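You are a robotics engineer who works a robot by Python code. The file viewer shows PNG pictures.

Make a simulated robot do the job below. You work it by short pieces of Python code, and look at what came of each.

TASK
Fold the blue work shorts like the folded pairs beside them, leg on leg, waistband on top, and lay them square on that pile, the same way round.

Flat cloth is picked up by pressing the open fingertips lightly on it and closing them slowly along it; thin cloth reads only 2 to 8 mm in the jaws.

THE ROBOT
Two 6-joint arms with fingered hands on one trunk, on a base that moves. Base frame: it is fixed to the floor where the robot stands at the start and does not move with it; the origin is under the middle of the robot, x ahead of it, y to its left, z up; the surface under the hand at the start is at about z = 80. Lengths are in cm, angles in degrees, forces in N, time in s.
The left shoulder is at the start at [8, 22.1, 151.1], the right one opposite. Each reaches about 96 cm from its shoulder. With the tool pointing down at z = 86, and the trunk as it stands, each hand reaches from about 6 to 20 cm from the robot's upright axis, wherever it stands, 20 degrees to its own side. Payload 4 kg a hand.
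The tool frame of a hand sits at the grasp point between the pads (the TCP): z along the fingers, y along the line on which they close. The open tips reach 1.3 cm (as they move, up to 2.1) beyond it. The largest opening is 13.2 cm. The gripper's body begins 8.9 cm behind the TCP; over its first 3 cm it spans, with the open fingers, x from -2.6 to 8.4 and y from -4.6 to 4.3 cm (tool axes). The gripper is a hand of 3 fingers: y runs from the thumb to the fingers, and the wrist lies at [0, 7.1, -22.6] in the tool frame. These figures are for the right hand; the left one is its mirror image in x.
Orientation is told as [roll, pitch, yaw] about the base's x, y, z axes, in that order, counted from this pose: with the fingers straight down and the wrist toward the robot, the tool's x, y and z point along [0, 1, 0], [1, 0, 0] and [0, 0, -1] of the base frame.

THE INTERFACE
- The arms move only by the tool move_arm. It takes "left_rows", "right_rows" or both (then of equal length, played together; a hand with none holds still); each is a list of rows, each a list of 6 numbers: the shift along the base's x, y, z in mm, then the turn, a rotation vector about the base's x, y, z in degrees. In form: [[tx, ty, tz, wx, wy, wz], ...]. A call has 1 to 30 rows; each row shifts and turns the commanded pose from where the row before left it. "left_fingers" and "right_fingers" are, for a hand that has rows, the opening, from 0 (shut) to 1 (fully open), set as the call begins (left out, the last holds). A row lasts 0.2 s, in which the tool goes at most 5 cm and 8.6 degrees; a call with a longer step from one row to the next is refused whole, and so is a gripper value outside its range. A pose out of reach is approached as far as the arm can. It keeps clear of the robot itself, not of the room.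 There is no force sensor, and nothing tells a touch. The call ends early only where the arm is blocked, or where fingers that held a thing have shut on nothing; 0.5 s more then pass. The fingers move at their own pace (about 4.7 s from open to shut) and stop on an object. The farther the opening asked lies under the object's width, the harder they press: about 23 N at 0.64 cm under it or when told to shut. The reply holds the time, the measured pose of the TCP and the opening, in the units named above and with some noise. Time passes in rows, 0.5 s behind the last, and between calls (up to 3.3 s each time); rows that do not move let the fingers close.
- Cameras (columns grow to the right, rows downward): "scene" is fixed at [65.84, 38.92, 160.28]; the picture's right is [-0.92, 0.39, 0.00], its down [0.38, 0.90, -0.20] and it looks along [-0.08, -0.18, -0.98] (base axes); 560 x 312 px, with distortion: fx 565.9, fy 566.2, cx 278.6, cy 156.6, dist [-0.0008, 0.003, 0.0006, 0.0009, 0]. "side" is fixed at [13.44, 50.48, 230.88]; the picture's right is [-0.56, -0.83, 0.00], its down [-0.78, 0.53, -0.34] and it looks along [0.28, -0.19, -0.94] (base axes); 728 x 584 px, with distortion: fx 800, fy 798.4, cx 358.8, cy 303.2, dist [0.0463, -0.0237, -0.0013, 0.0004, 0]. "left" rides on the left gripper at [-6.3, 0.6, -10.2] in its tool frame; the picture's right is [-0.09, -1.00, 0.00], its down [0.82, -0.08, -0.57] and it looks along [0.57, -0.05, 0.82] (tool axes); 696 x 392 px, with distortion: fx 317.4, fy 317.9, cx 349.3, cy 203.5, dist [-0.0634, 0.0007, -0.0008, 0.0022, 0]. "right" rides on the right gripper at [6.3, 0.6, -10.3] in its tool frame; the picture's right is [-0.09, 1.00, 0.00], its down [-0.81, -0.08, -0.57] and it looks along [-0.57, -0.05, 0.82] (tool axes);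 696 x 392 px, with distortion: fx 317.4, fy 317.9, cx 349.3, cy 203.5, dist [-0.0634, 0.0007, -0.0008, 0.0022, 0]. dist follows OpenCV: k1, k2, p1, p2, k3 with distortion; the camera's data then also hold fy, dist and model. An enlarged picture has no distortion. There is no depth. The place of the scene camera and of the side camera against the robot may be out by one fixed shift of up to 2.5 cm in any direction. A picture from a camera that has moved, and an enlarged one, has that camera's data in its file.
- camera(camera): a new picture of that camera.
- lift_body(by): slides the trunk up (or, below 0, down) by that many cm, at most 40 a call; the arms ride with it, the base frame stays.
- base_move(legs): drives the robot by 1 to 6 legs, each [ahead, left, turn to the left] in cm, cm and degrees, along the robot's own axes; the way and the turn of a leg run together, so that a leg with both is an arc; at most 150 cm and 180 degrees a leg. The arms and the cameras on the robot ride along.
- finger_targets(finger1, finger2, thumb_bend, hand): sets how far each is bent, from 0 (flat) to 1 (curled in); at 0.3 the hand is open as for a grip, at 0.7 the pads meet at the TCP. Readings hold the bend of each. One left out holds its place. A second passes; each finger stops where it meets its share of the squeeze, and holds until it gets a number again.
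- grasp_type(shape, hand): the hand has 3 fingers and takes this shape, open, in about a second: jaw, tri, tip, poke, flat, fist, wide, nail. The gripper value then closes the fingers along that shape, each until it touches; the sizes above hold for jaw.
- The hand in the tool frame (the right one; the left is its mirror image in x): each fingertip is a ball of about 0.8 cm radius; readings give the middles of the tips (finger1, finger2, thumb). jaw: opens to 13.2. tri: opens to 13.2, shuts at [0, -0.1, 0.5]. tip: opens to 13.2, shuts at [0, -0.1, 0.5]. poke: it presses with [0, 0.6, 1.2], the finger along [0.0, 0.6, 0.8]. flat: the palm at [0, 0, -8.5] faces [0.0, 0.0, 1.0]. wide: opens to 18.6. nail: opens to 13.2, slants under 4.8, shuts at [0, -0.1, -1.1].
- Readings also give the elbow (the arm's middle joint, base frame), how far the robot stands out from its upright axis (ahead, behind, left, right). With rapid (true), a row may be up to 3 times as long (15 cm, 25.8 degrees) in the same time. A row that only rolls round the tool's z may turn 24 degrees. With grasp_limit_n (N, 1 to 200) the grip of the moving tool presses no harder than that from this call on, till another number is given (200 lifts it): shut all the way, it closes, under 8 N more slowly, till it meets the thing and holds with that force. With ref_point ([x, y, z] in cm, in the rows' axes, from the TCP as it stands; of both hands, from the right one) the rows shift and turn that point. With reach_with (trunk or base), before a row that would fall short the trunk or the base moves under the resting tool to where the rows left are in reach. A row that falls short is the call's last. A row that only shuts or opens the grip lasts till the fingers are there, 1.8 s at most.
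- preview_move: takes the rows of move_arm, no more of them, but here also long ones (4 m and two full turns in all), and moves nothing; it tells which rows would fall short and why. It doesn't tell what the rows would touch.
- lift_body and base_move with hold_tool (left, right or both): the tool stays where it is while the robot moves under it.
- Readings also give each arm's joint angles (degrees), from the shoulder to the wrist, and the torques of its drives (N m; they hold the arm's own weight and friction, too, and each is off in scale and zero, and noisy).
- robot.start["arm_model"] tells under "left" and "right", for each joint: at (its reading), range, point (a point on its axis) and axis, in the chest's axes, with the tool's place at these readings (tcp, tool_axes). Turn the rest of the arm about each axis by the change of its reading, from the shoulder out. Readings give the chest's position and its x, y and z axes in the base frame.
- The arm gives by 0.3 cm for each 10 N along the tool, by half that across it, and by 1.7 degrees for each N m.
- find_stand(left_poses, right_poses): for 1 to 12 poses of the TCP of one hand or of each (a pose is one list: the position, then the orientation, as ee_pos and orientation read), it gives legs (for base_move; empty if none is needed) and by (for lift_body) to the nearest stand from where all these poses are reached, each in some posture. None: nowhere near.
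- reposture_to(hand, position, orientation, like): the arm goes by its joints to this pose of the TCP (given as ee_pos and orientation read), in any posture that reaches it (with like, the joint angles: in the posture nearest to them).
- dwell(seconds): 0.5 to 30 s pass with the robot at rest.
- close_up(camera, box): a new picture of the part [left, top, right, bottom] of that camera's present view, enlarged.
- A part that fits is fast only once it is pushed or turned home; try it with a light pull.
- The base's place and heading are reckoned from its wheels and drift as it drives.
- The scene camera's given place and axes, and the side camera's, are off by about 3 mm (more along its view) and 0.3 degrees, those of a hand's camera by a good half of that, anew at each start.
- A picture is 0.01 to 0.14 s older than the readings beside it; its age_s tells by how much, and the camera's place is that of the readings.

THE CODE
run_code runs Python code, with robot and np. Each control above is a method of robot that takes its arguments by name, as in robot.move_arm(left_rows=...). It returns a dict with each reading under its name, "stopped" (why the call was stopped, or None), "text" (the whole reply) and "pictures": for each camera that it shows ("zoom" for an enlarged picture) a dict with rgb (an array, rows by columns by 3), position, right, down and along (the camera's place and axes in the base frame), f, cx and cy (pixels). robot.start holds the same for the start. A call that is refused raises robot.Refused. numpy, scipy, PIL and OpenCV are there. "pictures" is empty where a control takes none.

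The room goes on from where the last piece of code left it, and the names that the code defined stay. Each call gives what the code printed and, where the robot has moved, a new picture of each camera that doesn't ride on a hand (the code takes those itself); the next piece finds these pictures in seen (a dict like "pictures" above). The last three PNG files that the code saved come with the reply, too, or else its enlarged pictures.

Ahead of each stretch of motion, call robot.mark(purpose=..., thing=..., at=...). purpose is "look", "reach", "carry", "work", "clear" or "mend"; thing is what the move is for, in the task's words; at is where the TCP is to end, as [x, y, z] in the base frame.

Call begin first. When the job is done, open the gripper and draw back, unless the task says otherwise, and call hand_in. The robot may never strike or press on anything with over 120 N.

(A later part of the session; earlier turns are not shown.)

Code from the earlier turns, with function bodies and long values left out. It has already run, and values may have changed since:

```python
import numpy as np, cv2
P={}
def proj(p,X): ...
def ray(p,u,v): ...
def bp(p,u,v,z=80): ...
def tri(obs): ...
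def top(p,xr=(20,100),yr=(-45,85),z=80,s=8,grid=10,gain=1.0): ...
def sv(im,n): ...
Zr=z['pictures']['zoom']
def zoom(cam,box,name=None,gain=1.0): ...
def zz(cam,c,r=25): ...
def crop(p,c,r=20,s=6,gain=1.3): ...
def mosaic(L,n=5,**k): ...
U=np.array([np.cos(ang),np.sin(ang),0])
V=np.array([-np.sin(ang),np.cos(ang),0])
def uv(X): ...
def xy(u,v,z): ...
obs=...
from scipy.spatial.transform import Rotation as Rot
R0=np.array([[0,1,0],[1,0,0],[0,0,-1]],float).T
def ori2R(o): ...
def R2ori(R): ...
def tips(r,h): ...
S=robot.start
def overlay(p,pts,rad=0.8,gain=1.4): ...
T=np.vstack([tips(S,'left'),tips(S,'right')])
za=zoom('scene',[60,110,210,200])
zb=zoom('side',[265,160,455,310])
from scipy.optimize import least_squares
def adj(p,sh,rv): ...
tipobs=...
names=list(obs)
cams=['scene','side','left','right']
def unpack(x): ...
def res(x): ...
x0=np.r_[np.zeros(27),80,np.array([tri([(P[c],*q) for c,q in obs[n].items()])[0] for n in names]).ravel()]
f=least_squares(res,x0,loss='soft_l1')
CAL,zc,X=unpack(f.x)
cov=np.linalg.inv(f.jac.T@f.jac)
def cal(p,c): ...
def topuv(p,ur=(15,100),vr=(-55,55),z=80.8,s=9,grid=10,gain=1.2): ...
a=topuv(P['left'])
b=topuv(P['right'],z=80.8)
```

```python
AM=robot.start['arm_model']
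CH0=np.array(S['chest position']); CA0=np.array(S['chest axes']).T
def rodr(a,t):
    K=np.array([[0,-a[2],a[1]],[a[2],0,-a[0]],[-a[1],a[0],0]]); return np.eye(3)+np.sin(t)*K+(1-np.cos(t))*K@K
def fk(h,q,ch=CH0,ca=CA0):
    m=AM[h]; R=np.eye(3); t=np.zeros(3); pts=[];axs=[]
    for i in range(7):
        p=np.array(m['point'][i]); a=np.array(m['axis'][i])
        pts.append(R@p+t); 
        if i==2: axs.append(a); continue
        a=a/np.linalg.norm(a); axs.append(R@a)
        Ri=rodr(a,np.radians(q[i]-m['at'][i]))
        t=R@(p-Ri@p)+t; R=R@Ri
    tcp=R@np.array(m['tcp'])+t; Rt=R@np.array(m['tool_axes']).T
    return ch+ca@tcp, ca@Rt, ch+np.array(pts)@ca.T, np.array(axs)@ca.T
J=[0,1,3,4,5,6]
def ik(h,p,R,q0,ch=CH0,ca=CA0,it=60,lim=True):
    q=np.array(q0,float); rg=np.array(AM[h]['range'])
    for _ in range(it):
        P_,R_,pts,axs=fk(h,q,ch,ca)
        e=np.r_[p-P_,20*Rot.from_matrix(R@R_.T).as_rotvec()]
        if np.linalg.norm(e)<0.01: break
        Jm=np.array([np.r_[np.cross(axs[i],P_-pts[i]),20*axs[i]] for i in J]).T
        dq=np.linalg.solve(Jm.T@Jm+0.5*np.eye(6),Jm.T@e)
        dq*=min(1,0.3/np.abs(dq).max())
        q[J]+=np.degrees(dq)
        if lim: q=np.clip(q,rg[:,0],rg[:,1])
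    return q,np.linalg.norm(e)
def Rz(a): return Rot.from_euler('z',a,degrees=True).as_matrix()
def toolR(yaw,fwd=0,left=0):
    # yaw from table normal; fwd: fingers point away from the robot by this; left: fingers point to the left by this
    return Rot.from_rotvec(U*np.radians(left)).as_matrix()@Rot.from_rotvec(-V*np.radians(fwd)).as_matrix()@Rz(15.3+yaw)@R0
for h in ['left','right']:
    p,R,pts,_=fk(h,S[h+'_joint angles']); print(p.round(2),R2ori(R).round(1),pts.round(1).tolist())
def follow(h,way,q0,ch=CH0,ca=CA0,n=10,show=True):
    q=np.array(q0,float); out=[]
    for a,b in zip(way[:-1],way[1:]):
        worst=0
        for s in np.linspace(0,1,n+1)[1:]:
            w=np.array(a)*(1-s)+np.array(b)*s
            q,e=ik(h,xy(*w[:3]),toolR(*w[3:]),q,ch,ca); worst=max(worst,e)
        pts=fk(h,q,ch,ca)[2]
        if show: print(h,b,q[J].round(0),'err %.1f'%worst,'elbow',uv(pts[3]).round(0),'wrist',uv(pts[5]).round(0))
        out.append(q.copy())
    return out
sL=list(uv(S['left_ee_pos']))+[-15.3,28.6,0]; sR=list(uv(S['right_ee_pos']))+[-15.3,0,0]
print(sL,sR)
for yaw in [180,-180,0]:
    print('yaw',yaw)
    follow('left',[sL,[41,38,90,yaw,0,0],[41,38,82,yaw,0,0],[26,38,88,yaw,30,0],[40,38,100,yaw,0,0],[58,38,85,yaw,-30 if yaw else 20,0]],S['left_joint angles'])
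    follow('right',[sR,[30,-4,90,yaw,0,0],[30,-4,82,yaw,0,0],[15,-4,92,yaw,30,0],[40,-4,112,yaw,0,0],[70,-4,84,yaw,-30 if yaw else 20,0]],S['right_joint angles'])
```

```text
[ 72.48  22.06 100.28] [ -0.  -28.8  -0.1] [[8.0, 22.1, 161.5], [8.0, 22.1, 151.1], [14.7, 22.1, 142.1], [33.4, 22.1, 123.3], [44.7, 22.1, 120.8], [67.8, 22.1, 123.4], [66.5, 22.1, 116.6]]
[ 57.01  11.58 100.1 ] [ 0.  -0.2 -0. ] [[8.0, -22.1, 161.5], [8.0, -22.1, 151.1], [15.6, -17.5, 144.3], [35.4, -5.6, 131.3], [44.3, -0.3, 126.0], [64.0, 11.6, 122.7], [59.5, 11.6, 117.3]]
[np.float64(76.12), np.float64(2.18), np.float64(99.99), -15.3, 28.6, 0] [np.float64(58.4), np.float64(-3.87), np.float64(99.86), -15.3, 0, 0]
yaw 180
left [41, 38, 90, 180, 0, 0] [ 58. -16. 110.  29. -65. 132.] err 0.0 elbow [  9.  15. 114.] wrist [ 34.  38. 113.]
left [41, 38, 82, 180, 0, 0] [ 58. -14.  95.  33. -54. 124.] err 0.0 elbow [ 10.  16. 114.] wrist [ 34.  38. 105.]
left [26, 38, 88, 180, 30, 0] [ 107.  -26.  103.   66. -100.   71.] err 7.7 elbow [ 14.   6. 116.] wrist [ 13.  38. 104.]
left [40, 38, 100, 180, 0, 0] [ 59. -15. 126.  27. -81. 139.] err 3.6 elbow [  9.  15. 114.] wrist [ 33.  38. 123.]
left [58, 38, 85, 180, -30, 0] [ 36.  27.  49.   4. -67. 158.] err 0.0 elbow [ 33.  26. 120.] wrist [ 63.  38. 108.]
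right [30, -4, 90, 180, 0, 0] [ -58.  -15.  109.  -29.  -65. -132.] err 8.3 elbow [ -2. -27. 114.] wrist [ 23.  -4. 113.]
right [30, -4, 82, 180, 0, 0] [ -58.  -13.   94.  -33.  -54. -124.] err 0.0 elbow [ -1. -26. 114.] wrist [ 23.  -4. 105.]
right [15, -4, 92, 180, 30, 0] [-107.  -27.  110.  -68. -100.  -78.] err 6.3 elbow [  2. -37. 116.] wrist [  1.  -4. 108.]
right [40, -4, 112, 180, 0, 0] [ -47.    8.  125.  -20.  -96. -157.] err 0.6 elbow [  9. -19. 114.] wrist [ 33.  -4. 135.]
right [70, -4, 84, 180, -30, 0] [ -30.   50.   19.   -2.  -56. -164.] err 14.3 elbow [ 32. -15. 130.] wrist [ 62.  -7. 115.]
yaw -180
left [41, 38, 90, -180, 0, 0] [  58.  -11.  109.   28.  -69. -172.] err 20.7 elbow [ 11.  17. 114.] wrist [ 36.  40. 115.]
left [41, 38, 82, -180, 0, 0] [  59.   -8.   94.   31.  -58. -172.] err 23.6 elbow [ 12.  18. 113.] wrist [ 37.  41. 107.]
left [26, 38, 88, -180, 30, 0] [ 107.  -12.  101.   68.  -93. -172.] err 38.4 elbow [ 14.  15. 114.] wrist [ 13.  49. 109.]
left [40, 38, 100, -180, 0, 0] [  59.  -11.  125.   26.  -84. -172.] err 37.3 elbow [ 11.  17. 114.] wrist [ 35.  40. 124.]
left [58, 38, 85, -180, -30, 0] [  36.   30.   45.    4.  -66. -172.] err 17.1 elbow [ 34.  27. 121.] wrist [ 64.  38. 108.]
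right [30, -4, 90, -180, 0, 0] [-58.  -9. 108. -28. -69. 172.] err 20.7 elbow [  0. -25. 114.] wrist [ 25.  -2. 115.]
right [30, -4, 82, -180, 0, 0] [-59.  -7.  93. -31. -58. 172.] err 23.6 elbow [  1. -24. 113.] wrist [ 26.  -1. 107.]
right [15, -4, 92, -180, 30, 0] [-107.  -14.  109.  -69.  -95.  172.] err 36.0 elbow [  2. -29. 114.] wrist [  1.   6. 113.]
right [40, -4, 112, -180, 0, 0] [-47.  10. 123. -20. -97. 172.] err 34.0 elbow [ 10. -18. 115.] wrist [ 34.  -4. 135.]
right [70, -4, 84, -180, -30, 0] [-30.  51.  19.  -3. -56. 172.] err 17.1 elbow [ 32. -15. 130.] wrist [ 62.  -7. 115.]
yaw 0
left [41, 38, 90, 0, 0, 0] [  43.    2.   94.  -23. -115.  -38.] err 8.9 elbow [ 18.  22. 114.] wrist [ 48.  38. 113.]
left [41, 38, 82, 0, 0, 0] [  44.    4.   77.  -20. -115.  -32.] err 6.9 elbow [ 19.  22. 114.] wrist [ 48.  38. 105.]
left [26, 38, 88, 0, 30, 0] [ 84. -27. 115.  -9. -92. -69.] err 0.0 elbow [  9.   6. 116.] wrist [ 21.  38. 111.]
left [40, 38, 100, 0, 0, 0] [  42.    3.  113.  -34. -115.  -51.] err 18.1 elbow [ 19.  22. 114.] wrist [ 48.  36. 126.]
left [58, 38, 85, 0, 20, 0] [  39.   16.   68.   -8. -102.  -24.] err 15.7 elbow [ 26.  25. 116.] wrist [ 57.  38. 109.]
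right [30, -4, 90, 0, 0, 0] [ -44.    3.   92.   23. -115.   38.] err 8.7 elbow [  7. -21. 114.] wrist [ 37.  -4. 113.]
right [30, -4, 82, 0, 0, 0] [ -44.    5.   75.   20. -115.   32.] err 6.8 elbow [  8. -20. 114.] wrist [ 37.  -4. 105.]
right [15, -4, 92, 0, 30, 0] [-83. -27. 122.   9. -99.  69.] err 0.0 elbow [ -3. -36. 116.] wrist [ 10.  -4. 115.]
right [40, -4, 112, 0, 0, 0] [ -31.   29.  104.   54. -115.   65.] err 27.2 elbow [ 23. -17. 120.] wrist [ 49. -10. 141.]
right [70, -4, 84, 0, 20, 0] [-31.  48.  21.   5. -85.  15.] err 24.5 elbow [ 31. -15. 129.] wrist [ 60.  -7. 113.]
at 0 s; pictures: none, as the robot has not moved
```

```python
sv(topuv(cal(P['side'],'side'),ur=(-20,110),vr=(-100,90),s=5,z=80,gain=1.6),'a.png')
sv(topuv(cal(P['side'],'side'),ur=(-30,70),vr=(-100,70),s=6,z=22,gain=2.2),'b.png')
def stand(u0,v0,psi,zc):
    ca=Rz(15.3+psi)@CA0; ch=xy(u0,v0,zc)+Rz(15.3+psi)@np.array([0.54,0.15,0]); return ch,ca
def segd(a,b,c,d):
    s=np.linspace(0,1,12)[:,None]; A=a+(b-a)*s; e=d-c
    t=np.clip((A-c)@e/(e@e),0,1)[:,None]; return np.linalg.norm(A-(c+t*e),axis=1).min()
def caps(h,q,ch,ca):
    p,R,pts,axs=fk(h,q,ch,ca); sx=-1 if h=='left' else 1
    cam=p+R@np.array([6.3*sx,0.6,-10.2]); hb=p+R@np.array([0,0,-11])
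    return [(pts[1],pts[3],6),(pts[3]-3*axs[3],pts[3]+3*axs[3],6.5),(pts[3],pts[5],4.8),(pts[5]-2.5*axs[5],pts[5]+2.5*axs[5],5.5),(pts[5],hb,5),(hb,cam,2.8),(hb,p,3.5)]
def clear(qL,qR,ch,ca):
    return min(segd(a,b,c,d)-r-s for a,b,r in caps('left',qL,ch,ca) for c,d,s in caps('right',qR,ch,ca))
def aik(h,w,ch,ca):
    # IK from a natural seed, joint 7 unwrapped
    p=xy(*w[:3]);R=toolR(*w[3:]); sg=1 if h=='left' else -1
    d=ca.T@(p+R@np.array([0,7.1,-22.6])-ch)-np.array(AM[h]['point'][1]); a=np.degrees(np.arctan2(d[1],d[0]))
    y=(ca.T@R[:,1]); rel=(np.degrees(np.arctan2(y[1],y[0]))-a+180)%360-180
    q,e=ik(h,p,R,[sg*a,10,0,70,0,-70,sg*rel],ch,ca,it=40,lim=False)
    q[6]=(q[6]+180)%360-180
    rg=np.array(AM[h]['range']); m=np.minimum(q-rg[:,0],rg[:,1]-q)[J]
    return q,e,m
def ev(wL,wR,st):
    ch,ca=stand(*st); qL,eL,mL=aik('left',wL,ch,ca); qR,eR,mR=aik('right',wR,ch,ca)
    if eL+eR>0.3: return None
    return round(clear(qL,qR,ch,ca),1),round(min(mL.min(),mR.min())),qL[J].round(0).tolist(),qR[J].round(0).tolist()
for zc in [133]:
  print('RF grasp')
  for v0,psi in [(0,-15.3),(0,0),(-10,0)]:
    for ny in [90,180]: print(v0,psi,ny,ev([38,14.6,82,ny,0,0],[62,14.6,82,180,0,0],(0,v0,psi,zc)))
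  print('RF place')
  for v0 in [-20,-35,-50]:
    for psi in [-15,0,15]: print(v0,psi,ev([35,-41,84,90,0,0],[58,-38,84,180,0,10],(-5,v0,psi,zc)))
  print('LF grasp')
  for v0 in [0,10,20,30]:
    for psi in [-30,-15,0]: print(v0,psi,ev([62,14.6,82,180,0,0],[38,14.6,82,-90,0,0],(0,v0,psi,zc)))
  print('LF place')
  for v0 in [10,0,-10,-20]:
    for psi in [-30,-15]: print(v0,psi,ev([58,-38,84,180,0,10],[35,-41,84,-90,0,20],(0,v0,psi,zc)))
```

```text
RF grasp
0 -15.3 90 (np.float64(4.0), 6, [21.0, -19.0, 129.0, 43.0, -109.0, 99.0], [-51.0, 52.0, 30.0, -28.0, -52.0, -133.0])
0 -15.3 180 (np.float64(3.2), 7, [1.0, -31.0, 137.0, -10.0, -67.0, -165.0], [-51.0, 52.0, 30.0, -28.0, -52.0, -133.0])
0 0 90 (np.float64(4.7), 9, [-1.0, -11.0, 122.0, 42.0, -106.0, 105.0], [-38.0, 36.0, 60.0, -26.0, -65.0, -137.0])
0 0 180 (np.float64(3.0), 10, [-18.0, -20.0, 130.0, -12.0, -72.0, -162.0], [-38.0, 36.0, 60.0, -26.0, -65.0, -137.0])
-10 0 90 (np.float64(5.1), -3, [18.0, -8.0, 120.0, 44.0, -118.0, 91.0], [-45.0, 59.0, 17.0, -36.0, -51.0, -118.0])
-10 0 180 (np.float64(6.0), -2, [6.0, -22.0, 131.0, 4.0, -70.0, 174.0], [-45.0, 59.0, 17.0, -36.0, -51.0, -118.0])
RF place
-20 -15 (np.float64(-4.0), -3, [-36.0, 9.0, 104.0, 24.0, -81.0, 144.0], [-17.0, 26.0, 79.0, 7.0, -65.0, -175.0])
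-20 0 (np.float64(-5.1), -4, [-48.0, 17.0, 93.0, 26.0, -79.0, 141.0], [-0.0, 17.0, 93.0, 8.0, -70.0, -176.0])
-20 15 (np.float64(-6.5), -7, [-60.0, 25.0, 81.0, 28.0, -77.0, 135.0], [19.0, 9.0, 104.0, 10.0, -73.0, -179.0])
-35 -15 (np.float64(-0.1), 13, [-19.0, -6.0, 122.0, 32.0, -90.0, 132.0], [-32.0, 30.0, 72.0, -4.0, -62.0, -159.0])
-35 0 (np.float64(-0.8), 13, [-33.0, 3.0, 112.0, 33.0, -90.0, 131.0], [-18.0, 20.0, 88.0, -4.0, -67.0, -159.0])
-35 15 (np.float64(-1.6), 12, [-45.0, 11.0, 101.0, 34.0, -90.0, 127.0], [-1.0, 11.0, 101.0, -3.0, -71.0, -160.0])
-50 -15 (np.float64(3.5), 11, [8.0, -15.0, 129.0, 41.0, -104.0, 111.0], [-45.0, 42.0, 51.0, -15.0, -55.0, -142.0])
-50 0 (np.float64(3.0), 12, [-11.0, -6.0, 121.0, 40.0, -103.0, 114.0], [-32.0, 31.0, 72.0, -15.0, -64.0, -142.0])
-50 15 (np.float64(2.5), 13, [-26.0, 3.0, 111.0, 40.0, -102.0, 114.0], [-18.0, 21.0, 87.0, -15.0, -70.0, -143.0])
LF grasp
0 -30 (np.float64(-5.9), -7, [29.0, -0.0, 112.0, -1.0, -72.0, -179.0], [-66.0, 23.0, 81.0, 32.0, -80.0, 127.0])
0 -15 (np.float64(-4.3), -2, [9.0, 7.0, 103.0, -4.0, -71.0, -174.0], [-56.0, 16.0, 92.0, 30.0, -80.0, 133.0])
0 0 (np.float64(-3.1), 1, [-9.0, 16.0, 92.0, -6.0, -68.0, -171.0], [-45.0, 8.0, 103.0, 28.0, -81.0, 137.0])
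10 -30 (np.float64(-2.0), 8, [14.0, 2.0, 109.0, -11.0, -73.0, -164.0], [-56.0, 15.0, 93.0, 35.0, -88.0, 121.0])
10 -15 (np.float64(-0.9), 11, [-4.0, 10.0, 99.0, -13.0, -71.0, -161.0], [-45.0, 7.0, 103.0, 34.0, -88.0, 126.0])
10 0 (np.float64(-0.2), 13, [-20.0, 20.0, 86.0, -14.0, -68.0, -159.0], [-33.0, -2.0, 113.0, 33.0, -88.0, 129.0])
20 -30 (np.float64(1.2), 19, [1.0, 8.0, 102.0, -19.0, -75.0, -152.0], [-44.0, 10.0, 100.0, 39.0, -96.0, 113.0])
20 -15 (np.float64(2.0), 19, [-16.0, 17.0, 90.0, -20.0, -72.0, -149.0], [-32.0, 1.0, 111.0, 38.0, -96.0, 116.0])
20 0 (np.float64(2.6), 19, [-30.0, 27.0, 75.0, -21.0, -67.0, -148.0], [-18.0, -8.0, 120.0, 38.0, -96.0, 117.0])
30 -30 (np.float64(3.9), 10, [-10.0, 16.0, 91.0, -25.0, -76.0, -141.0], [-31.0, 8.0, 103.0, 42.0, -105.0, 104.0])
30 -15 (np.float64(4.4), 9, [-25.0, 26.0, 76.0, -26.0, -71.0, -139.0], [-16.0, -1.0, 113.0, 42.0, -106.0, 105.0])
30 0 (np.float64(4.8), 8, [-39.0, 37.0, 58.0, -26.0, -64.0, -136.0], [1.0, -11.0, 122.0, 42.0, -107.0, 104.0])
LF place
10 -30 None
10 -15 None
0 -30 (np.float64(5.6), -15, [-30.0, 53.0, 31.0, -41.0, -74.0, -115.0], [9.0, 20.0, 82.0, 61.0, -130.0, 81.0])
0 -15 None
-10 -30 (np.float64(5.8), -8, [-25.0, 32.0, 69.0, -37.0, -84.0, -130.0], [-0.0, 11.0, 95.0, 64.0, -123.0, 90.0])
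-10 -15 (np.float64(5.7), -13, [-39.0, 45.0, 47.0, -38.0, -75.0, -125.0], [19.0, 3.0, 105.0, 66.0, -128.0, 90.0])
-20 -30 (np.float64(6.0), 2, [-18.0, 19.0, 89.0, -35.0, -86.0, -140.0], [-13.0, 5.0, 102.0, 64.0, -113.0, 98.0])
-20 -15 (np.float64(5.9), -1, [-33.0, 29.0, 74.0, -35.0, -81.0, -137.0], [5.0, -4.0, 112.0, 65.0, -116.0, 98.0])
at 0 s; pictures: a.png, b.png
```

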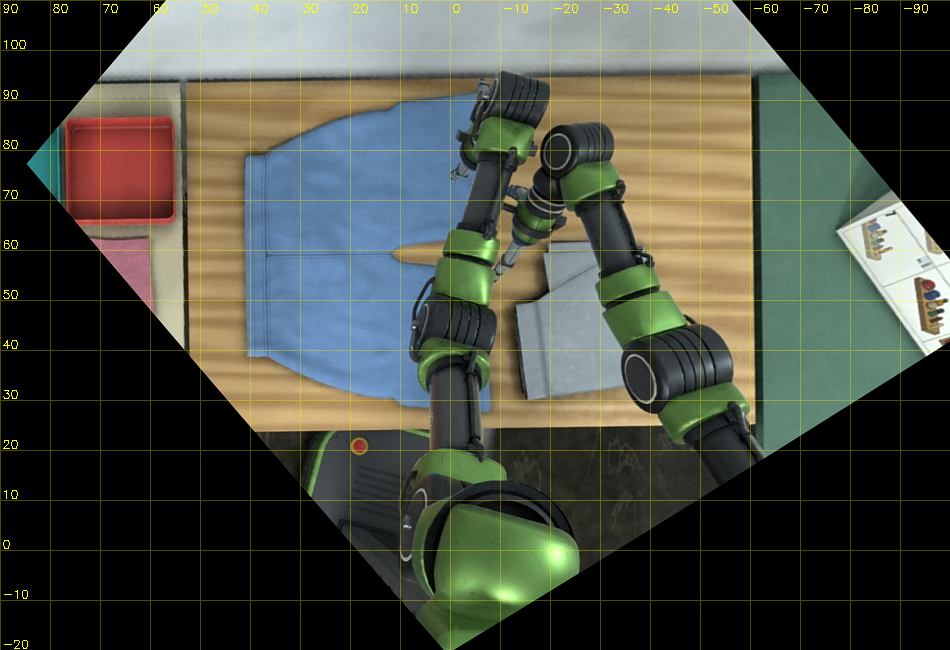

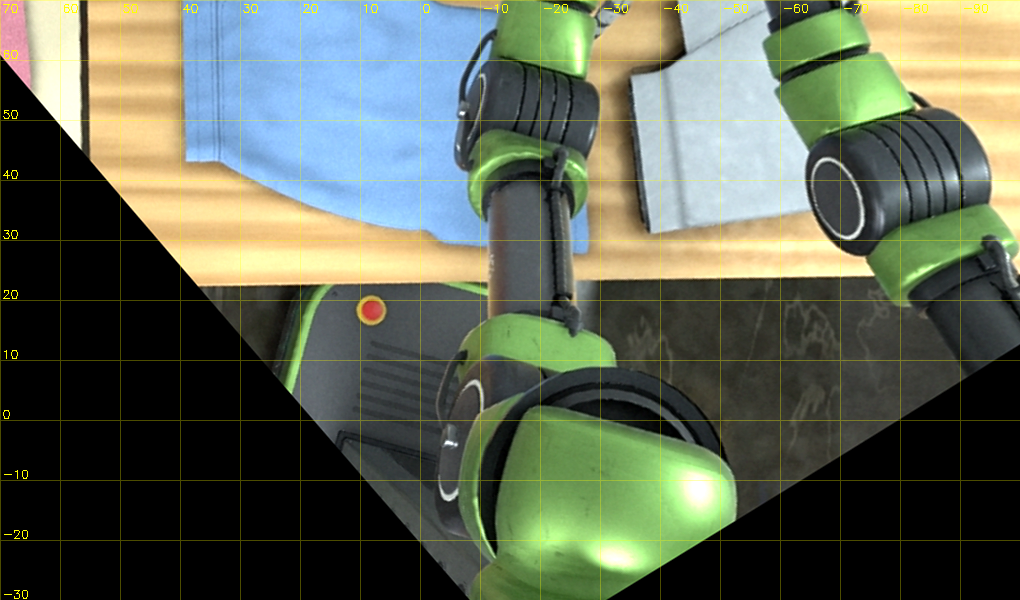

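```python
print('RF place')
for v0 in [-15,-25]:
  for psi in [-15,0]:
    for tl,ty,ll in [(30,165,0),(40,160,0),(30,150,-10),(20,160,-15)]:
        print(v0,psi,tl,ty,ll,ev([35,-41,84,90,0,ll],[58,-38,84,ty,0,tl],(-2,v0,psi,133)))
print('step1')
for zc in [151,140,133]:
    print(zc)
    for wL,wR in [([40,38,82,180,0,0],[29,-4,82,180,0,0]),([32,38,100,180,0,0],[22,-4,108,180,0,0]),([32,38,100,180,-20,0],[22,-4,108,180,-20,0]),([38,38,102,180,-15,0],[38,-4,112,180,-15,0]),([53,38,85,180,-25,0],[65,-4,84,180,-25,0]),([53,38,85,180,-15,0],[65,-4,84,180,-15,0]),([57,38,85,180,-15,0],[69,-4,84,180,-15,0])]:
        print(wL,wR,ev(wL,wR,(0,0,-15.3,zc)))
```

```text
RF place
-15 -15 30 165 0 (np.float64(-3.0), 6, [-43.0, 12.0, 100.0, 20.0, -77.0, 150.0], [-5.0, 23.0, 81.0, 22.0, -68.0, -166.0])
-15 -15 40 160 0 (np.float64(-1.7), 9, [-43.0, 12.0, 100.0, 20.0, -77.0, 150.0], [-2.0, 24.0, 77.0, 29.0, -68.0, -163.0])
-15 -15 30 150 -10 (np.float64(-1.3), 22, [-41.0, 7.0, 104.0, 28.0, -69.0, 146.0], [-6.0, 24.0, 81.0, 11.0, -72.0, -150.0])
-15 -15 20 160 -15 (np.float64(-1.4), 13, [-39.0, 5.0, 105.0, 32.0, -65.0, 142.0], [-9.0, 22.0, 84.0, 7.0, -70.0, -159.0])
-15 0 30 165 0 (np.float64(-4.4), 4, [-55.0, 20.0, 88.0, 23.0, -75.0, 146.0], [13.0, 14.0, 94.0, 23.0, -73.0, -168.0])
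-15 0 40 160 0 (np.float64(-3.3), 8, [-55.0, 20.0, 88.0, 23.0, -75.0, 146.0], [17.0, 15.0, 90.0, 30.0, -74.0, -164.0])
-15 0 30 150 -10 (np.float64(-2.9), 21, [-52.0, 15.0, 93.0, 30.0, -68.0, 141.0], [11.0, 15.0, 94.0, 13.0, -77.0, -151.0])
-15 0 20 160 -15 (np.float64(-2.8), 11, [-51.0, 13.0, 95.0, 35.0, -64.0, 138.0], [8.0, 14.0, 97.0, 8.0, -74.0, -161.0])
-25 -15 30 165 0 (np.float64(-0.2), 17, [-35.0, 0.0, 114.0, 25.0, -83.0, 144.0], [-16.0, 21.0, 83.0, 15.0, -66.0, -155.0])
-25 -15 40 160 0 (np.float64(1.0), 20, [-35.0, 0.0, 114.0, 25.0, -83.0, 144.0], [-12.0, 21.0, 81.0, 23.0, -65.0, -152.0])
-25 -15 30 150 -10 (np.float64(1.2), 30, [-31.0, -4.0, 117.0, 33.0, -75.0, 138.0], [-17.0, 23.0, 83.0, 5.0, -71.0, -139.0])
-25 -15 20 160 -15 (np.float64(1.0), 24, [-29.0, -7.0, 118.0, 39.0, -71.0, 134.0], [-21.0, 22.0, 85.0, -0.0, -69.0, -148.0])
-25 0 30 165 0 (np.float64(-1.2), 16, [-47.0, 9.0, 104.0, 26.0, -83.0, 141.0], [1.0, 12.0, 97.0, 15.0, -70.0, -156.0])
-25 0 40 160 0 (np.float64(-0.1), 20, [-47.0, 9.0, 104.0, 26.0, -83.0, 141.0], [4.0, 12.0, 94.0, 23.0, -69.0, -152.0])
-25 0 30 150 -10 (np.float64(-0.0), 33, [-43.0, 4.0, 107.0, 35.0, -76.0, 136.0], [-1.0, 13.0, 96.0, 6.0, -76.0, -139.0])
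-25 0 20 160 -15 (np.float64(-0.2), 23, [-41.0, 2.0, 108.0, 40.0, -72.0, 132.0], [-5.0, 13.0, 98.0, 0.0, -74.0, -149.0])
step1
151
[40, 38, 82, 180, 0, 0] [29, -4, 82, 180, 0, 0] (np.float64(8.8), 48, [59.0, -15.0, 96.0, 33.0, -55.0, 123.0], [-59.0, -14.0, 95.0, -33.0, -55.0, -123.0])
[32, 38, 100, 180, 0, 0] [22, -4, 108, 180, 0, 0] (np.float64(4.0), 6, [74.0, -24.0, 132.0, 33.0, -86.0, 126.0], [-71.0, -16.0, 141.0, -33.0, -99.0, -137.0])
[32, 38, 100, 180, -20, 0] [22, -4, 108, 180, -20, 0] (np.float64(10.1), 2, [59.0, -15.0, 128.0, 14.0, -98.0, 140.0], [-58.0, -6.0, 135.0, -15.0, -113.0, -145.0])
[38, 38, 102, 180, -15, 0] [38, -4, 112, 180, -15, 0] (np.float64(17.5), 5, [54.0, -9.0, 126.0, 15.0, -97.0, 146.0], [-44.0, 13.0, 119.0, -13.0, -110.0, -158.0])
[53, 38, 85, 180, -25, 0] [65, -4, 84, 180, -25, 0] None
[53, 38, 85, 180, -15, 0] [65, -4, 84, 180, -15, 0] None
[57, 38, 85, 180, -15, 0] [69, -4, 84, 180, -15, 0] None
140
[40, 38, 82, 180, 0, 0] [29, -4, 82, 180, 0, 0] (np.float64(5.5), 31, [59.0, -17.0, 116.0, 28.0, -70.0, 133.0], [-59.0, -16.0, 115.0, -28.0, -70.0, -133.0])
[32, 38, 100, 180, 0, 0] [22, -4, 108, 180, 0, 0] (np.float64(7.9), -5, [74.0, -15.0, 147.0, 35.0, -105.0, 138.0], [-71.0, -0.0, 151.0, -38.0, -120.0, -152.0])
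[32, 38, 100, 180, -20, 0] [22, -4, 108, 180, -20, 0] (np.float64(11.2), -20, [59.0, -6.0, 140.0, 16.0, -119.0, 146.0], [-58.0, 8.0, 143.0, -19.0, -135.0, -153.0])
[38, 38, 102, 180, -15, 0] [38, -4, 112, 180, -15, 0] (np.float64(18.4), -12, [54.0, 1.0, 137.0, 17.0, -117.0, 152.0], [-44.0, 26.0, 124.0, -15.0, -127.0, -162.0])
[53, 38, 85, 180, -25, 0] [65, -4, 84, 180, -25, 0] None
[53, 38, 85, 180, -15, 0] [65, -4, 84, 180, -15, 0] None
[57, 38, 85, 180, -15, 0] [69, -4, 84, 180, -15, 0] None
133
[40, 38, 82, 180, 0, 0] [29, -4, 82, 180, 0, 0] (np.float64(7.2), 21, [59.0, -15.0, 126.0, 27.0, -81.0, 139.0], [-59.0, -14.0, 125.0, -27.0, -81.0, -139.0])
[32, 38, 100, 180, 0, 0] [22, -4, 108, 180, 0, 0] (np.float64(9.3), -18, [74.0, -4.0, 153.0, 39.0, -119.0, 149.0], [-71.0, 15.0, 154.0, -47.0, -133.0, -168.0])
[32, 38, 100, 180, -20, 0] [22, -4, 108, 180, -20, 0] (np.float64(11.2), -33, [59.0, 4.0, 145.0, 19.0, -134.0, 151.0], [-58.0, 21.0, 145.0, -26.0, -148.0, -162.0])
[38, 38, 102, 180, -15, 0] [38, -4, 112, 180, -15, 0] (np.float64(19.5), -22, [54.0, 11.0, 141.0, 20.0, -131.0, 158.0], [-44.0, 36.0, 124.0, -17.0, -137.0, -166.0])
[53, 38, 85, 180, -25, 0] [65, -4, 84, 180, -25, 0] None
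[53, 38, 85, 180, -15, 0] [65, -4, 84, 180, -15, 0] (np.float64(22.6), 11, [41.0, 10.0, 106.0, 11.0, -94.0, 157.0], [-33.0, 49.0, 41.0, -8.0, -66.0, -161.0])
[57, 38, 85, 180, -15, 0] [69, -4, 84, 180, -15, 0] None
at 0 s; pictures: none, as the robot has not moved
```

```python
from scipy.interpolate import PchipInterpolator
CMD={h:[np.array(S[h+'_ee_pos'],float),ori2R(S[h+'_orientation'])] for h in ['left','right']}
W={'left':np.array(sL,float),'right':np.array(sR,float)}
last=S
def chest(r=None):
    r=r or last; return np.array(r['chest position']),np.array(r['chest axes']).T
def path(h,way,n,ts=None,ease=True):
    A=np.array([W[h]]+[list(w) for w in way],float)
    ts=np.linspace(0,1,len(A)) if ts is None else np.r_[0,ts]
    s=np.linspace(0,1,n+1)[1:]
    if ease: s=s-0.35*np.sin(2*np.pi*s)/(2*np.pi)
    return PchipInterpolator(ts,A,axis=0)(s)
def rows(h,ws):
    p,R=CMD[h]; out=[]
    for w in ws:
        p2=xy(*w[:3]);R2=toolR(*w[3:])
        out.append(list((p2-p)*10)+list(Rot.from_matrix(R2@R.T).as_rotvec(degrees=True))); p,R=p2,R2
    return np.round(out,3).tolist()
def check(wl,wr,cc=None,every=3):
    ch,ca=cc or chest(); q={h:np.array(last[h+'_joint angles'],float) for h in W}
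    n=len(wl if wl is not None else wr)
    for i in range(n):
        e={}
        for h,ws in (('left',wl),('right',wr)):
            if ws is not None: q[h],e[h]=ik(h,xy(*ws[i][:3]),toolR(*ws[i][3:]),q[h],ch,ca)
        if i%every==0 or i==n-1 or max(e.values())>0.2: print(i,q['left'][J].round(0),q['right'][J].round(0),np.round(list(e.values()),1),'clr %.1f'%clear(q['left'],q['right'],ch,ca))
    kw={}
    for h,ws in (('left',wl),('right',wr)):
        if ws is not None:
            r=np.array(rows(h,ws)); kw[h+'_rows']=r.tolist(); print(h,'max step',np.linalg.norm(r[:,:3],axis=1).max().round(1),np.linalg.norm(r[:,3:],axis=1).max().round(1))
    if cc is None: print(robot.preview_move(**kw)['text'])
def report(r):
    print('t',r['time_s'],'stopped',r['stopped'],'chest',r['chest position'])
    for h in W:
        d=np.array(r[h+'_ee_pos'])-CMD[h][0]; dr=Rot.from_matrix(ori2R(r[h+'_orientation'])@CMD[h][1].T).as_rotvec(degrees=True)
        print(h,uv(r[h+'_ee_pos']),'err',uv(d),dr.round(1),'w',r[h+'_width'],'bend',r[h+'_bend'],'tipz',(tips(r,h)[:,2]-0.8).round(2),'\n   q',r[h+'_joint angles'],'tq',r[h+'_joint torques'])
def go(wl=None,wr=None,lf=None,rf=None,quiet=False,**k):
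    global last
    kw=dict(k)
    for h,ws,f in (('left',wl,lf),('right',wr,rf)):
        if ws is not None:
            kw[h+'_rows']=rows(h,ws)
            if f is not None: kw[h+'_fingers']=f
    r=robot.move_arm(**kw); last=r
    for h,ws in (('left',wl),('right',wr)):
        if ws is not None: W[h]=np.array(ws[-1],float); CMD[h]=[xy(*W[h][:3]),toolR(*W[h][3:])]
    if not quiet: report(r)
    if r['stopped']: print(r['text'])
    return r
wl=path('left',[[56,27,99,82,22,0],[41,38.3,90,180,3,0]],30)
wr=path('right',[[46,-8,98,82,16,0],[30.5,-4.5,90,180,3,0]],30)
check(wl,wr)
```

```text
0 [  -1.   36.   61.   -4. -109.    7.] [ -31.   51.   33.   19. -115.   31.] [0.  1.3] clr -4.3
1 [   0.   33.   66.   -1. -111.    9.] [ -32.   48.   39.   16. -115.   27.] [0. 3.] clr -3.3
2 [   2.   30.   70.    1. -112.   12.] [ -32.   45.   45.   13. -115.   23.] [0.  4.4] clr -2.0
3 [   4.   28.   74.    4. -113.   15.] [ -33.   42.   50.   10. -115.   18.] [0.  5.7] clr -0.5
4 [   6.   25.   78.    7. -114.   18.] [ -33.   40.   55.    6. -115.   13.] [0.  6.7] clr 1.1
5 [   8.   23.   82.   11. -115.   22.] [ -34.   37.   59.    2. -115.    7.] [0.  7.5] clr 2.9
6 [  11.   20.   86.   14. -115.   26.] [ -35.   35.   64.   -3. -115.   -0.] [0. 8.] clr 4.9
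7 [  13.   18.   89.   18. -115.   30.] [ -36.   32.   68.   -8. -115.   -7.] [0.1 8.2] clr 6.9
8 [  17.   15.   92.   22. -115.   35.] [ -37.   29.   73.  -14. -115.  -15.] [0.  7.9] clr 9.0
9 [  20.   13.   95.   26. -114.   39.] [ -38.   26.   77.  -20. -115.  -23.] [0.  7.2] clr 11.3
10 [  24.   10.   98.   30. -113.   44.] [ -39.   23.   80.  -25. -115.  -31.] [0.  6.1] clr 13.6
11 [  27.    8.  101.   34. -112.   49.] [ -41.   20.   84.  -30. -115.  -39.] [0.  4.6] clr 15.1
12 [  31.    5.  103.   38. -111.   54.] [ -42.   17.   87.  -35. -115.  -46.] [0.  2.9] clr 16.1
13 [  35.    3.  105.   41. -109.   59.] [ -44.   14.   91.  -39. -115.  -54.] [0.  1.1] clr 16.8
15 [  42.   -2.  108.   46. -104.   69.] [ -47.    8.   97.  -44. -109.  -67.] [0. 0.] clr 14.9
18 [ 51.  -7. 111.  50. -95.  83.] [-51.  -1. 103. -48. -96. -83.] [0. 0.] clr 11.4
21 [ 57. -11. 111.  48. -85.  96.] [-55.  -7. 107. -47. -84. -98.] [0. 0.] clr 8.7
24 [ 60. -14. 111.  44. -76. 108.] [ -57.  -12.  109.  -43.  -74. -110.] [0. 0.] clr 7.1
27 [ 60. -16. 110.  38. -68. 120.] [ -58.  -15.  109.  -37.  -67. -122.] [0. 0.] clr 6.5
29 [ 60. -17. 110.  32. -64. 128.] [ -58.  -16.  109.  -31.  -63. -130.] [0. 0.] clr 6.4
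left max step 24.7 8.8
right max step 13.8 8.8
right hand would fall short: row 1, 2, 3, 4, 5, 6, 7, 8, 9, 10, 11, 12, 13, 14, 15, 16, 17, 18, 19, 20, 21, 22, 23, 24, 25, 26, 27, 28, 29, 30 (row 1: joint 5 at its end (1 is at the shoulder); short by 0.6 cm and 4.0 degrees; another posture of the arm reaches the last pose; with reach_with the robot looks for a place from which the rows are in reach)
left fingertips at the last pose, as now bent (base frame): [[21.9, 46.9, 89.3], [22.5, 44.6, 89.3], [36.5, 49.6, 90.1]]
right fingertips at the last pose, as now bent (base frame): [[23.6, 0.4, 89.3], [23.0, 2.7, 89.3], [37.6, 5.5, 90.1]]
at 0 s; pictures: scene, side
```

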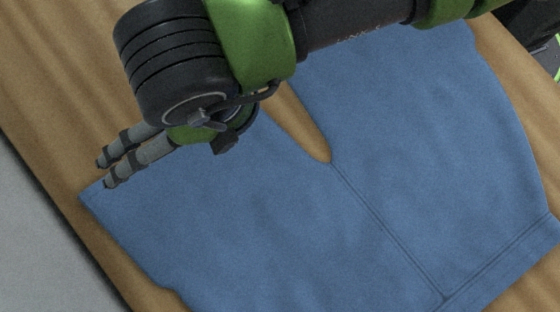

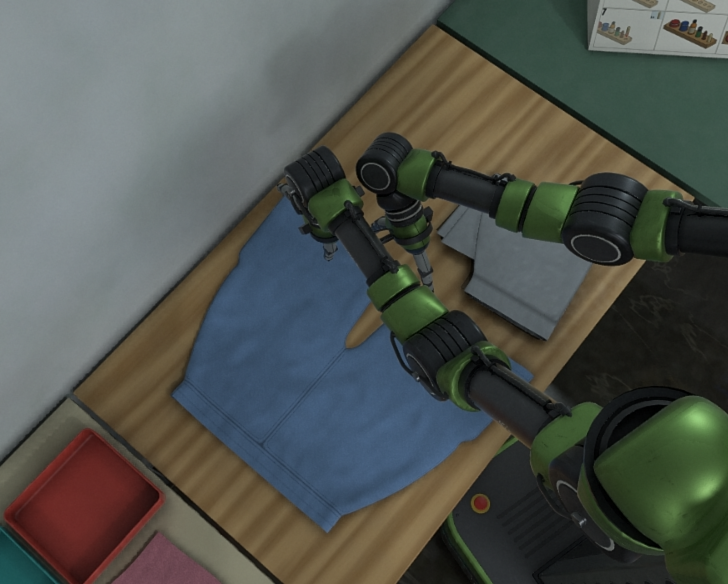

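```python
def pose2w(p,R,prev):
    M=Rz(-15.3)@R@R0.T; a,b,c=Rot.from_matrix(M).as_euler('XYZ',degrees=True)
    c=prev[3]+((c-prev[3]+180)%360-180)
    return np.array([p@U,p@V,p[2],c,-b,a])
def jpath(h,wt,n,bump=None,pw=None,cc=None):
    ch,ca=cc or chest(); q0,_=ik(h,*CMD[h],last[h+'_joint angles'],ch,ca,lim=False)
    q1,e,m=aik(h,wt,ch,ca); s=np.linspace(0,1,n+1)[1:]; s=s-0.3*np.sin(2*np.pi*s)/(2*np.pi)
    out=[];prev=W[h]
    for si in s:
        q=q0+(q1-q0)*si+(0 if bump is None else np.array(bump)*np.sin(np.pi*si))
        p,R,_,_=fk(h,q,ch,ca); prev=pose2w(p,R,prev); out.append(prev)
    out[-1]=np.array(wt,float); return np.array(out)
wl=jpath('left',[41,38.3,90,180,3,0],30)
wr=jpath('right',[30.5,-4.5,90,180,3,0],30,bump=[0,0,0,0,0,0,0])
print(wl[::3].round(0)); print(wr[::3].round(0))
check(wl,wr)
```

```text
[[ 76.   4.  99. -13.  29.  -6.]
 [ 76.  10.  98.   3.  32.   0.]
 [ 75.  16.  96.  23.  33.   9.]
 [ 73.  23.  94.  47.  31.  19.]
 [ 68.  30.  92.  72.  24.  26.]
 [ 61.  36.  91.  97.  15.  28.]
 [ 55.  39.  90. 119.   6.  24.]
 [ 49.  40.  89. 140.   1.  17.]
 [ 45.  40.  89. 157.  -0.  10.]
 [ 42.  39.  90. 172.   1.   4.]]
[[ 59.  -3.  99. -12.   2.   1.]
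 [ 59.  -1.  96.   0.   9.   7.]
 [ 58.   2.  94.  17.  13.  14.]
 [ 56.   5.  91.  38.  15.  23.]
 [ 52.   7.  89.  64.  13.  31.]
 [ 46.   8.  88.  90.   6.  34.]
 [ 40.   6.  87. 115.  -1.  30.]
 [ 36.   4.  87. 138.  -4.  22.]
 [ 33.   0.  88. 157.  -4.  13.]
 [ 31.  -3.  89. 172.  -0.   5.]]
0 [   2.   36.   59.    1. -106.    3.] [ -32.   54.   25.   20. -112.   29.] [0. 0.] clr -2.4
3 [   6.   32.   63.    3. -103.   12.] [ -34.   49.   31.   16. -108.   17.] [0. 0.] clr 0.9
6 [ 11.  27.  68.   6. -99.  24.] [ -36.   42.   39.   11. -103.    3.] [0. 0.] clr 4.8
9 [ 18.  22.  73.   9. -94.  37.] [-39.  35.  48.   6. -98. -15.] [0. 0.] clr 8.6
12 [ 25.  15.  79.  13. -89.  53.] [-42.  26.  58.  -1. -92. -35.] [0. 0.] clr 11.7
15 [ 33.   8.  86.  18. -83.  70.] [-46.  17.  70.  -8. -86. -56.] [0. 0.] clr 13.4
18 [ 40.   1.  93.  22. -78.  86.] [-49.   8.  80. -14. -79. -76.] [0. 0.] clr 11.9
21 [ 47.  -5.  98.  25. -73. 100.] [-52.  -0.  90. -20. -74. -94.] [0. 0.] clr 10.3
24 [ 53. -10. 103.  28. -69. 112.] [ -55.   -7.   98.  -25.  -69. -110.] [0. 0.] clr 8.7
27 [ 57. -14. 107.  31. -66. 122.] [ -57.  -12.  105.  -29.  -65. -122.] [0. 0.] clr 7.3
29 [ 60. -17. 110.  32. -64. 128.] [ -58.  -16.  109.  -31.  -63. -130.] [0. 0.] clr 6.4
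left max step 29.7 8.6
right max step 20.1 9.1
every row is in reach
left fingertips at the last pose, as now bent (base frame): [[21.9, 46.9, 89.3], [22.5, 44.6, 89.3], [36.6, 49.7, 90.1]]
right fingertips at the last pose, as now bent (base frame): [[23.6, 0.4, 89.3], [23.0, 2.8, 89.3], [37.6, 5.5, 90.2]]
at 0 s; pictures: scene, side
```

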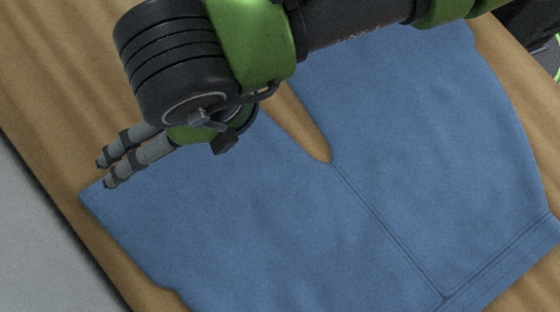

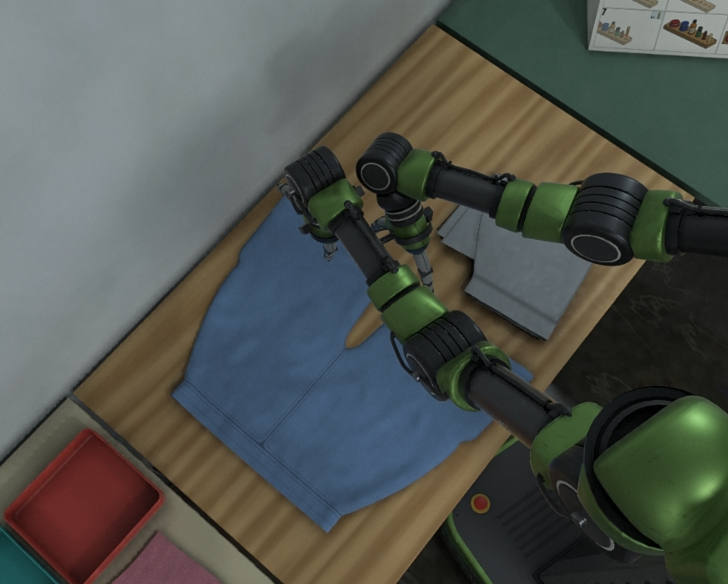

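```python
def jpath(h,wt,n,zb=0,ease=0.15,cc=None,bump=None):
    ch,ca=cc or chest(); q0,_=ik(h,*CMD[h],last[h+'_joint angles'],ch,ca,lim=False)
    q1,e,m=aik(h,wt,ch,ca); s=np.linspace(0,1,n+1)[1:]; s=s-ease*np.sin(2*np.pi*s)/(2*np.pi)
    out=[];prev=W[h]
    for si in s:
        p,R,_,_=fk(h,q0+(q1-q0)*si+(0 if bump is None else np.array(bump)*np.sin(np.pi*si)),ch,ca); prev=pose2w(p+[0,0,zb*np.sin(np.pi*si)],R,prev); out.append(prev)
    out[-1]=np.array(wt,float); return np.array(out)
wl=jpath('left',[41,38.3,89,180,3,0],30,zb=2)
wr=jpath('right',[30.3,-4.5,89,180,3,0],30,zb=5)
for h,w in(('left',wl),('right',wr)): print(np.linalg.norm(np.array(rows(h,w))[:,3:],axis=1).max(), w[:,2].min())
pv=robot.preview_move(left_rows=rows('left',wl),right_rows=rows('right',wr))['text']; print(pv)
assert 'every row is in reach' in pv
robot.mark(purpose='reach',thing='near waist corner and near hem corner of the blue work shorts',at=xy(30.3,-4.5,82).round(1).tolist())
r=go(wl,wr,lf=0.4,rf=0.4)
print(r['left_fingertips'],r['right_fingertips'])
def snap():
    d={c:cal(robot.camera(camera=c)['pictures'][c],c) for c in ['left','right','side','scene']}
    return d
A1=snap()
sv(np.vstack([A1['left']['rgb'],A1['right']['rgb']]),'a.png')
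```

```text
7.613851390722044 88.84468174623314
8.038289930078411 88.48679881313346
every row is in reach
left fingertips at the last pose, as now bent (base frame): [[21.9, 46.9, 88.2], [22.5, 44.6, 88.2], [36.6, 49.7, 89.1]]
right fingertips at the last pose, as now bent (base frame): [[23.4, 0.4, 88.3], [22.8, 2.7, 88.2], [37.4, 5.5, 89.1]]
t 6.5 stopped None chest [0.06, -0.0, 151.12]
left [40.92 38.24 89.11] err [-0.08 -0.06  0.11] [ 0.  -0.  -0.1] w 5.22 bend [0.54, 0.54, 0.54] tipz [87.66 87.69 88.08] 
   q [60.2, -17.0, 0.0, 108.5, 32.9, -62.4, 127.1] tq [-0.28, 4.74, -0.34, 6.19, 0.32, 0.33, 0.32]
right [30.11 -4.61 89.1 ] err [-0.19 -0.11  0.1 ] [-0.2 -0.1 -0.2] w 5.3 bend [0.54, 0.54, 0.54] tipz [87.64 87.67 88.06] 
   q [-58.8, -16.2, 0.0, 107.9, -32.4, -62.0, -128.5] tq [-1.98, 4.57, 0.26, 7.98, -0.36, 0.4, -0.03]
[[-1.15, 3.41, 0.47], [1.19, 3.45, 0.44], [-0.04, -3.49, 0.41]] [[1.22, 3.55, 0.48], [-1.23, 3.48, 0.44], [0.0, -3.55, 0.43]]
at 6 s; pictures: scene, side, a.png
```

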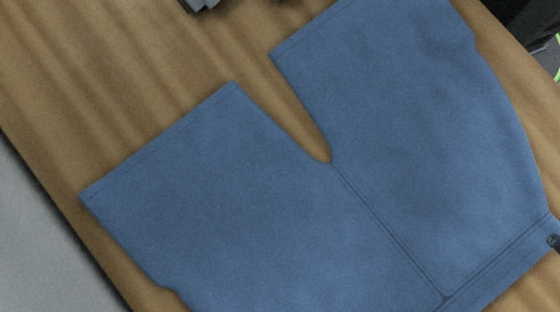

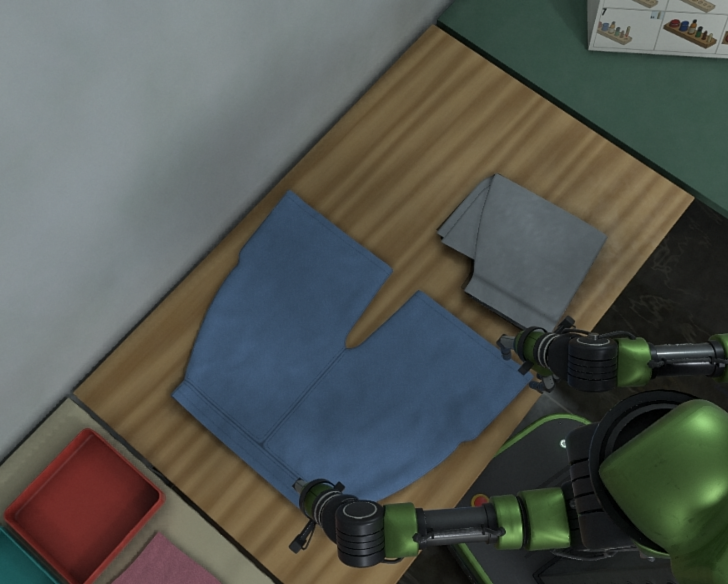

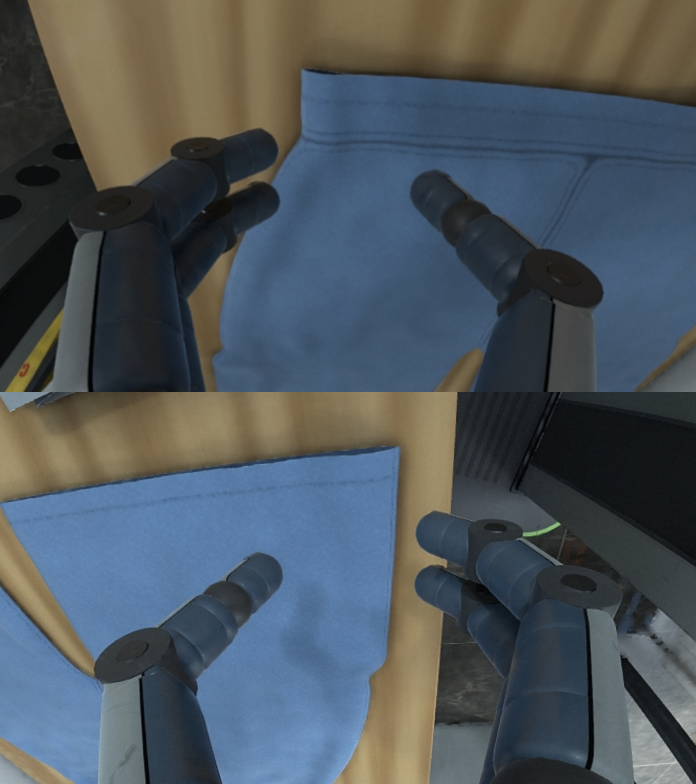

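```python
Ps={c:cal(P[c],c) for c in P}
zl=zoom('left',[270,40,430,130],'a.png',1.3); zr=zoom('right',[320,30,480,120],'b.png',1.0)
def show(n,o):
    X,e=tri(o); print(n,uv(X),np.round(e,2)); return X
show('nhem',[(P['right'],116.5,202),(A1['right'],399,54)])
show('nin',[(P['right'],337,110),(A1['right'],1,109)])
show('nin+side',[(P['right'],337,110),(A1['right'],1,109),(A1['side'],419,291),(A1['scene'],269,52)])
show('crotch',[(P['left'],676,211.5),(A1['right'],100,289),(A1['side'],345.3,347.2),(A1['scene'],329.7,161.8)])
show('junc',[(A1['left'],588,158),(A1['side'],261,444.3),(A1['scene'],445,298.5)])
show('nwaist',[(A1['left'],303,69),(Ps['side'],327.5,533)])
# table height by wood grain
def ncc(pa,pb,ur,vr,zs):
    out=[]
    for z in zs:
        a=topuv(pa,ur,vr,z,8,0,1).astype(float).mean(2); b=topuv(pb,ur,vr,z,8,0,1).astype(float).mean(2)
        a=cv2.GaussianBlur(a,(0,0),1.5)-cv2.GaussianBlur(a,(0,0),12); b=cv2.GaussianBlur(b,(0,0),1.5)-cv2.GaussianBlur(b,(0,0),12)
        out.append((a*b).sum()/np.sqrt((a*a).sum()*(b*b).sum()))
    i=int(np.argmax(out)); return round(zs[i],2),round(out[i],2)
zs=np.arange(78.5,82,0.05)
print(ncc(P['right'],A1['right'],(40,50),(-10.5,-8),zs),ncc(P['right'],A1['right'],(26,32),(-11,-8.3),zs))
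print(ncc(A1['left'],A1['side'],(45,60),(42,47),zs),ncc(A1['right'],A1['side'],(36,48),(-10.5,-8),zs))
print(ncc(P['right'],A1['side'],(64,70),(-30,-10),zs),ncc(A1['scene'],A1['side'],(64,90),(-15,-9),zs))
for z in [79.5,80,80.5]:
    print(z,'edge',uv(bp(A1['right'],455,40,z)),uv(bp(A1['right'],435,380,z)),uv(bp(P['right'],60,160,z)),uv(bp(A1['left'],29,5,z)))
sv(topuv(A1['side'],gain=1.4,z=81),'c.png')
```

```text
nhem [27.54 -7.64 80.89] [0.01 0.01]
nin [55.82 -7.22 80.05] [0. 0.]
nin+side [55.78 -7.16 80.09] [0.07 0.07 0.17 0.15]
crotch [59.14 11.93 80.14] [0.19 0.35 0.3  0.19]
junc [58.72 36.53 80.68] [0.3  0.19 0.1 ]
nwaist [38.61 40.59 81.44] [0.06 0.06]
(np.float64(80.1), np.float64(0.96)) (np.float64(78.5), np.float64(0.51))
(np.float64(79.85), np.float64(0.18)) (np.float64(79.9), np.float64(0.64))
(np.float64(80.6), np.float64(0.85)) (np.float64(80.8), np.float64(0.96))
79.5 edge [24.28 -7.91 79.5 ] [23.05 31.09 79.5 ] [23.7  -0.93 79.5 ] [23.16 42.91 79.5 ]
80 edge [24.39 -7.99 80.  ] [23.19 30.04 80.  ] [24.3  -0.88 80.  ] [23.58 42.95 80.  ]
80.5 edge [24.51 -8.06 80.5 ] [23.34 28.99 80.5 ] [24.9  -0.84 80.5 ] [24.  43.  80.5]
at 6 s; pictures: a.png, b.png, c.png
```

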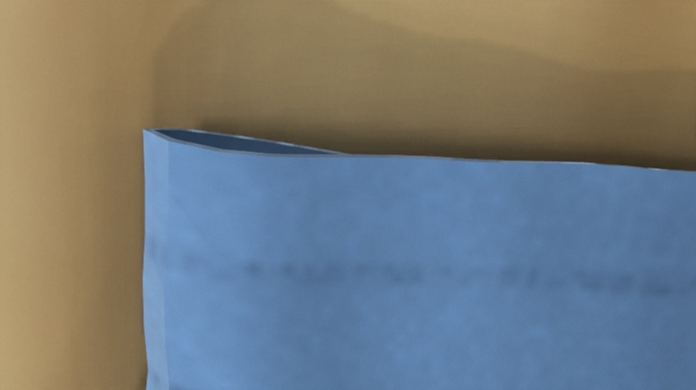

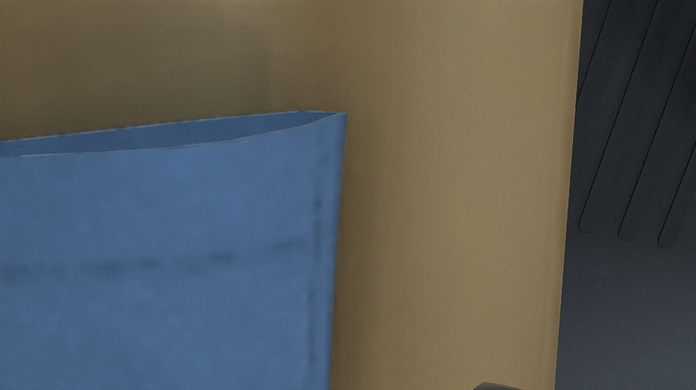

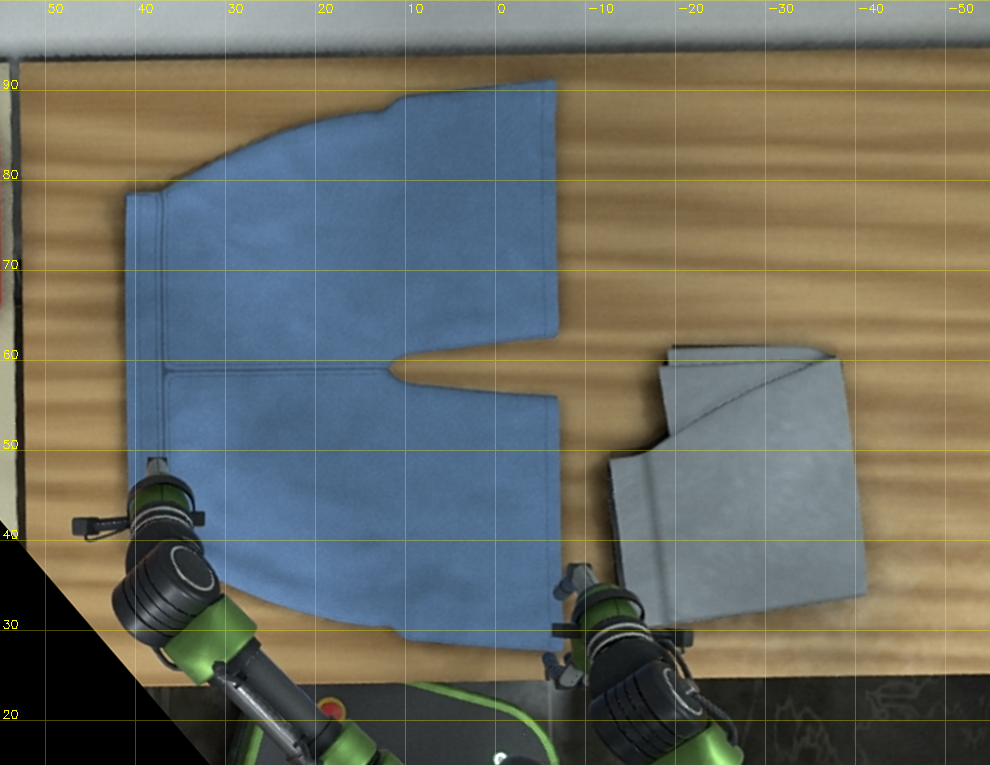

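```python
wl=path('left',[[40.5,38.3,83,180,1.5,0],[40.5,38.3,81.3,180,1,0]],9,ts=[0.55,1])
wr=path('right',[[29.8,-4.4,83,180,1.5,0],[29.8,-4.4,81.3,180,1,0]],9,ts=[0.55,1])
r=go(wl,wr)
print(r['left_fingertips'],r['right_fingertips'])
A2=snap()
sv(np.vstack([A2['left']['rgb'],A2['right']['rgb']]),'a.png')
```

```text
t 8.8 stopped None chest [0.06, 0.03, 151.13]
left [40.45 38.31 81.53] err [-0.05  0.01  0.23] [ 0.2 -0.3 -0.1] w 5.24 bend [0.54, 0.54, 0.54] tipz [80.18 80.21 80.4 ] 
   q [60.0, -14.6, 0.0, 94.2, 35.5, -53.3, 120.2] tq [-0.08, 3.28, -0.58, 3.84, 0.19, -0.01, 0.32]
right [29.62 -4.48 81.5 ] err [-0.18 -0.08  0.2 ] [-0.1 -0.1 -0.2] w 5.34 bend [0.54, 0.54, 0.54] tipz [80.15 80.19 80.34] 
   q [-58.6, -13.8, 0.0, 93.5, -34.7, -52.9, -121.9] tq [-1.83, 5.24, -0.43, 6.5, -0.01, 0.42, -0.03]
[[-1.15, 3.41, 0.47], [1.19, 3.45, 0.44], [-0.04, -3.49, 0.41]] [[1.22, 3.55, 0.48], [-1.23, 3.48, 0.44], [0.0, -3.55, 0.43]]
at 9 s; pictures: scene, side, a.png
```

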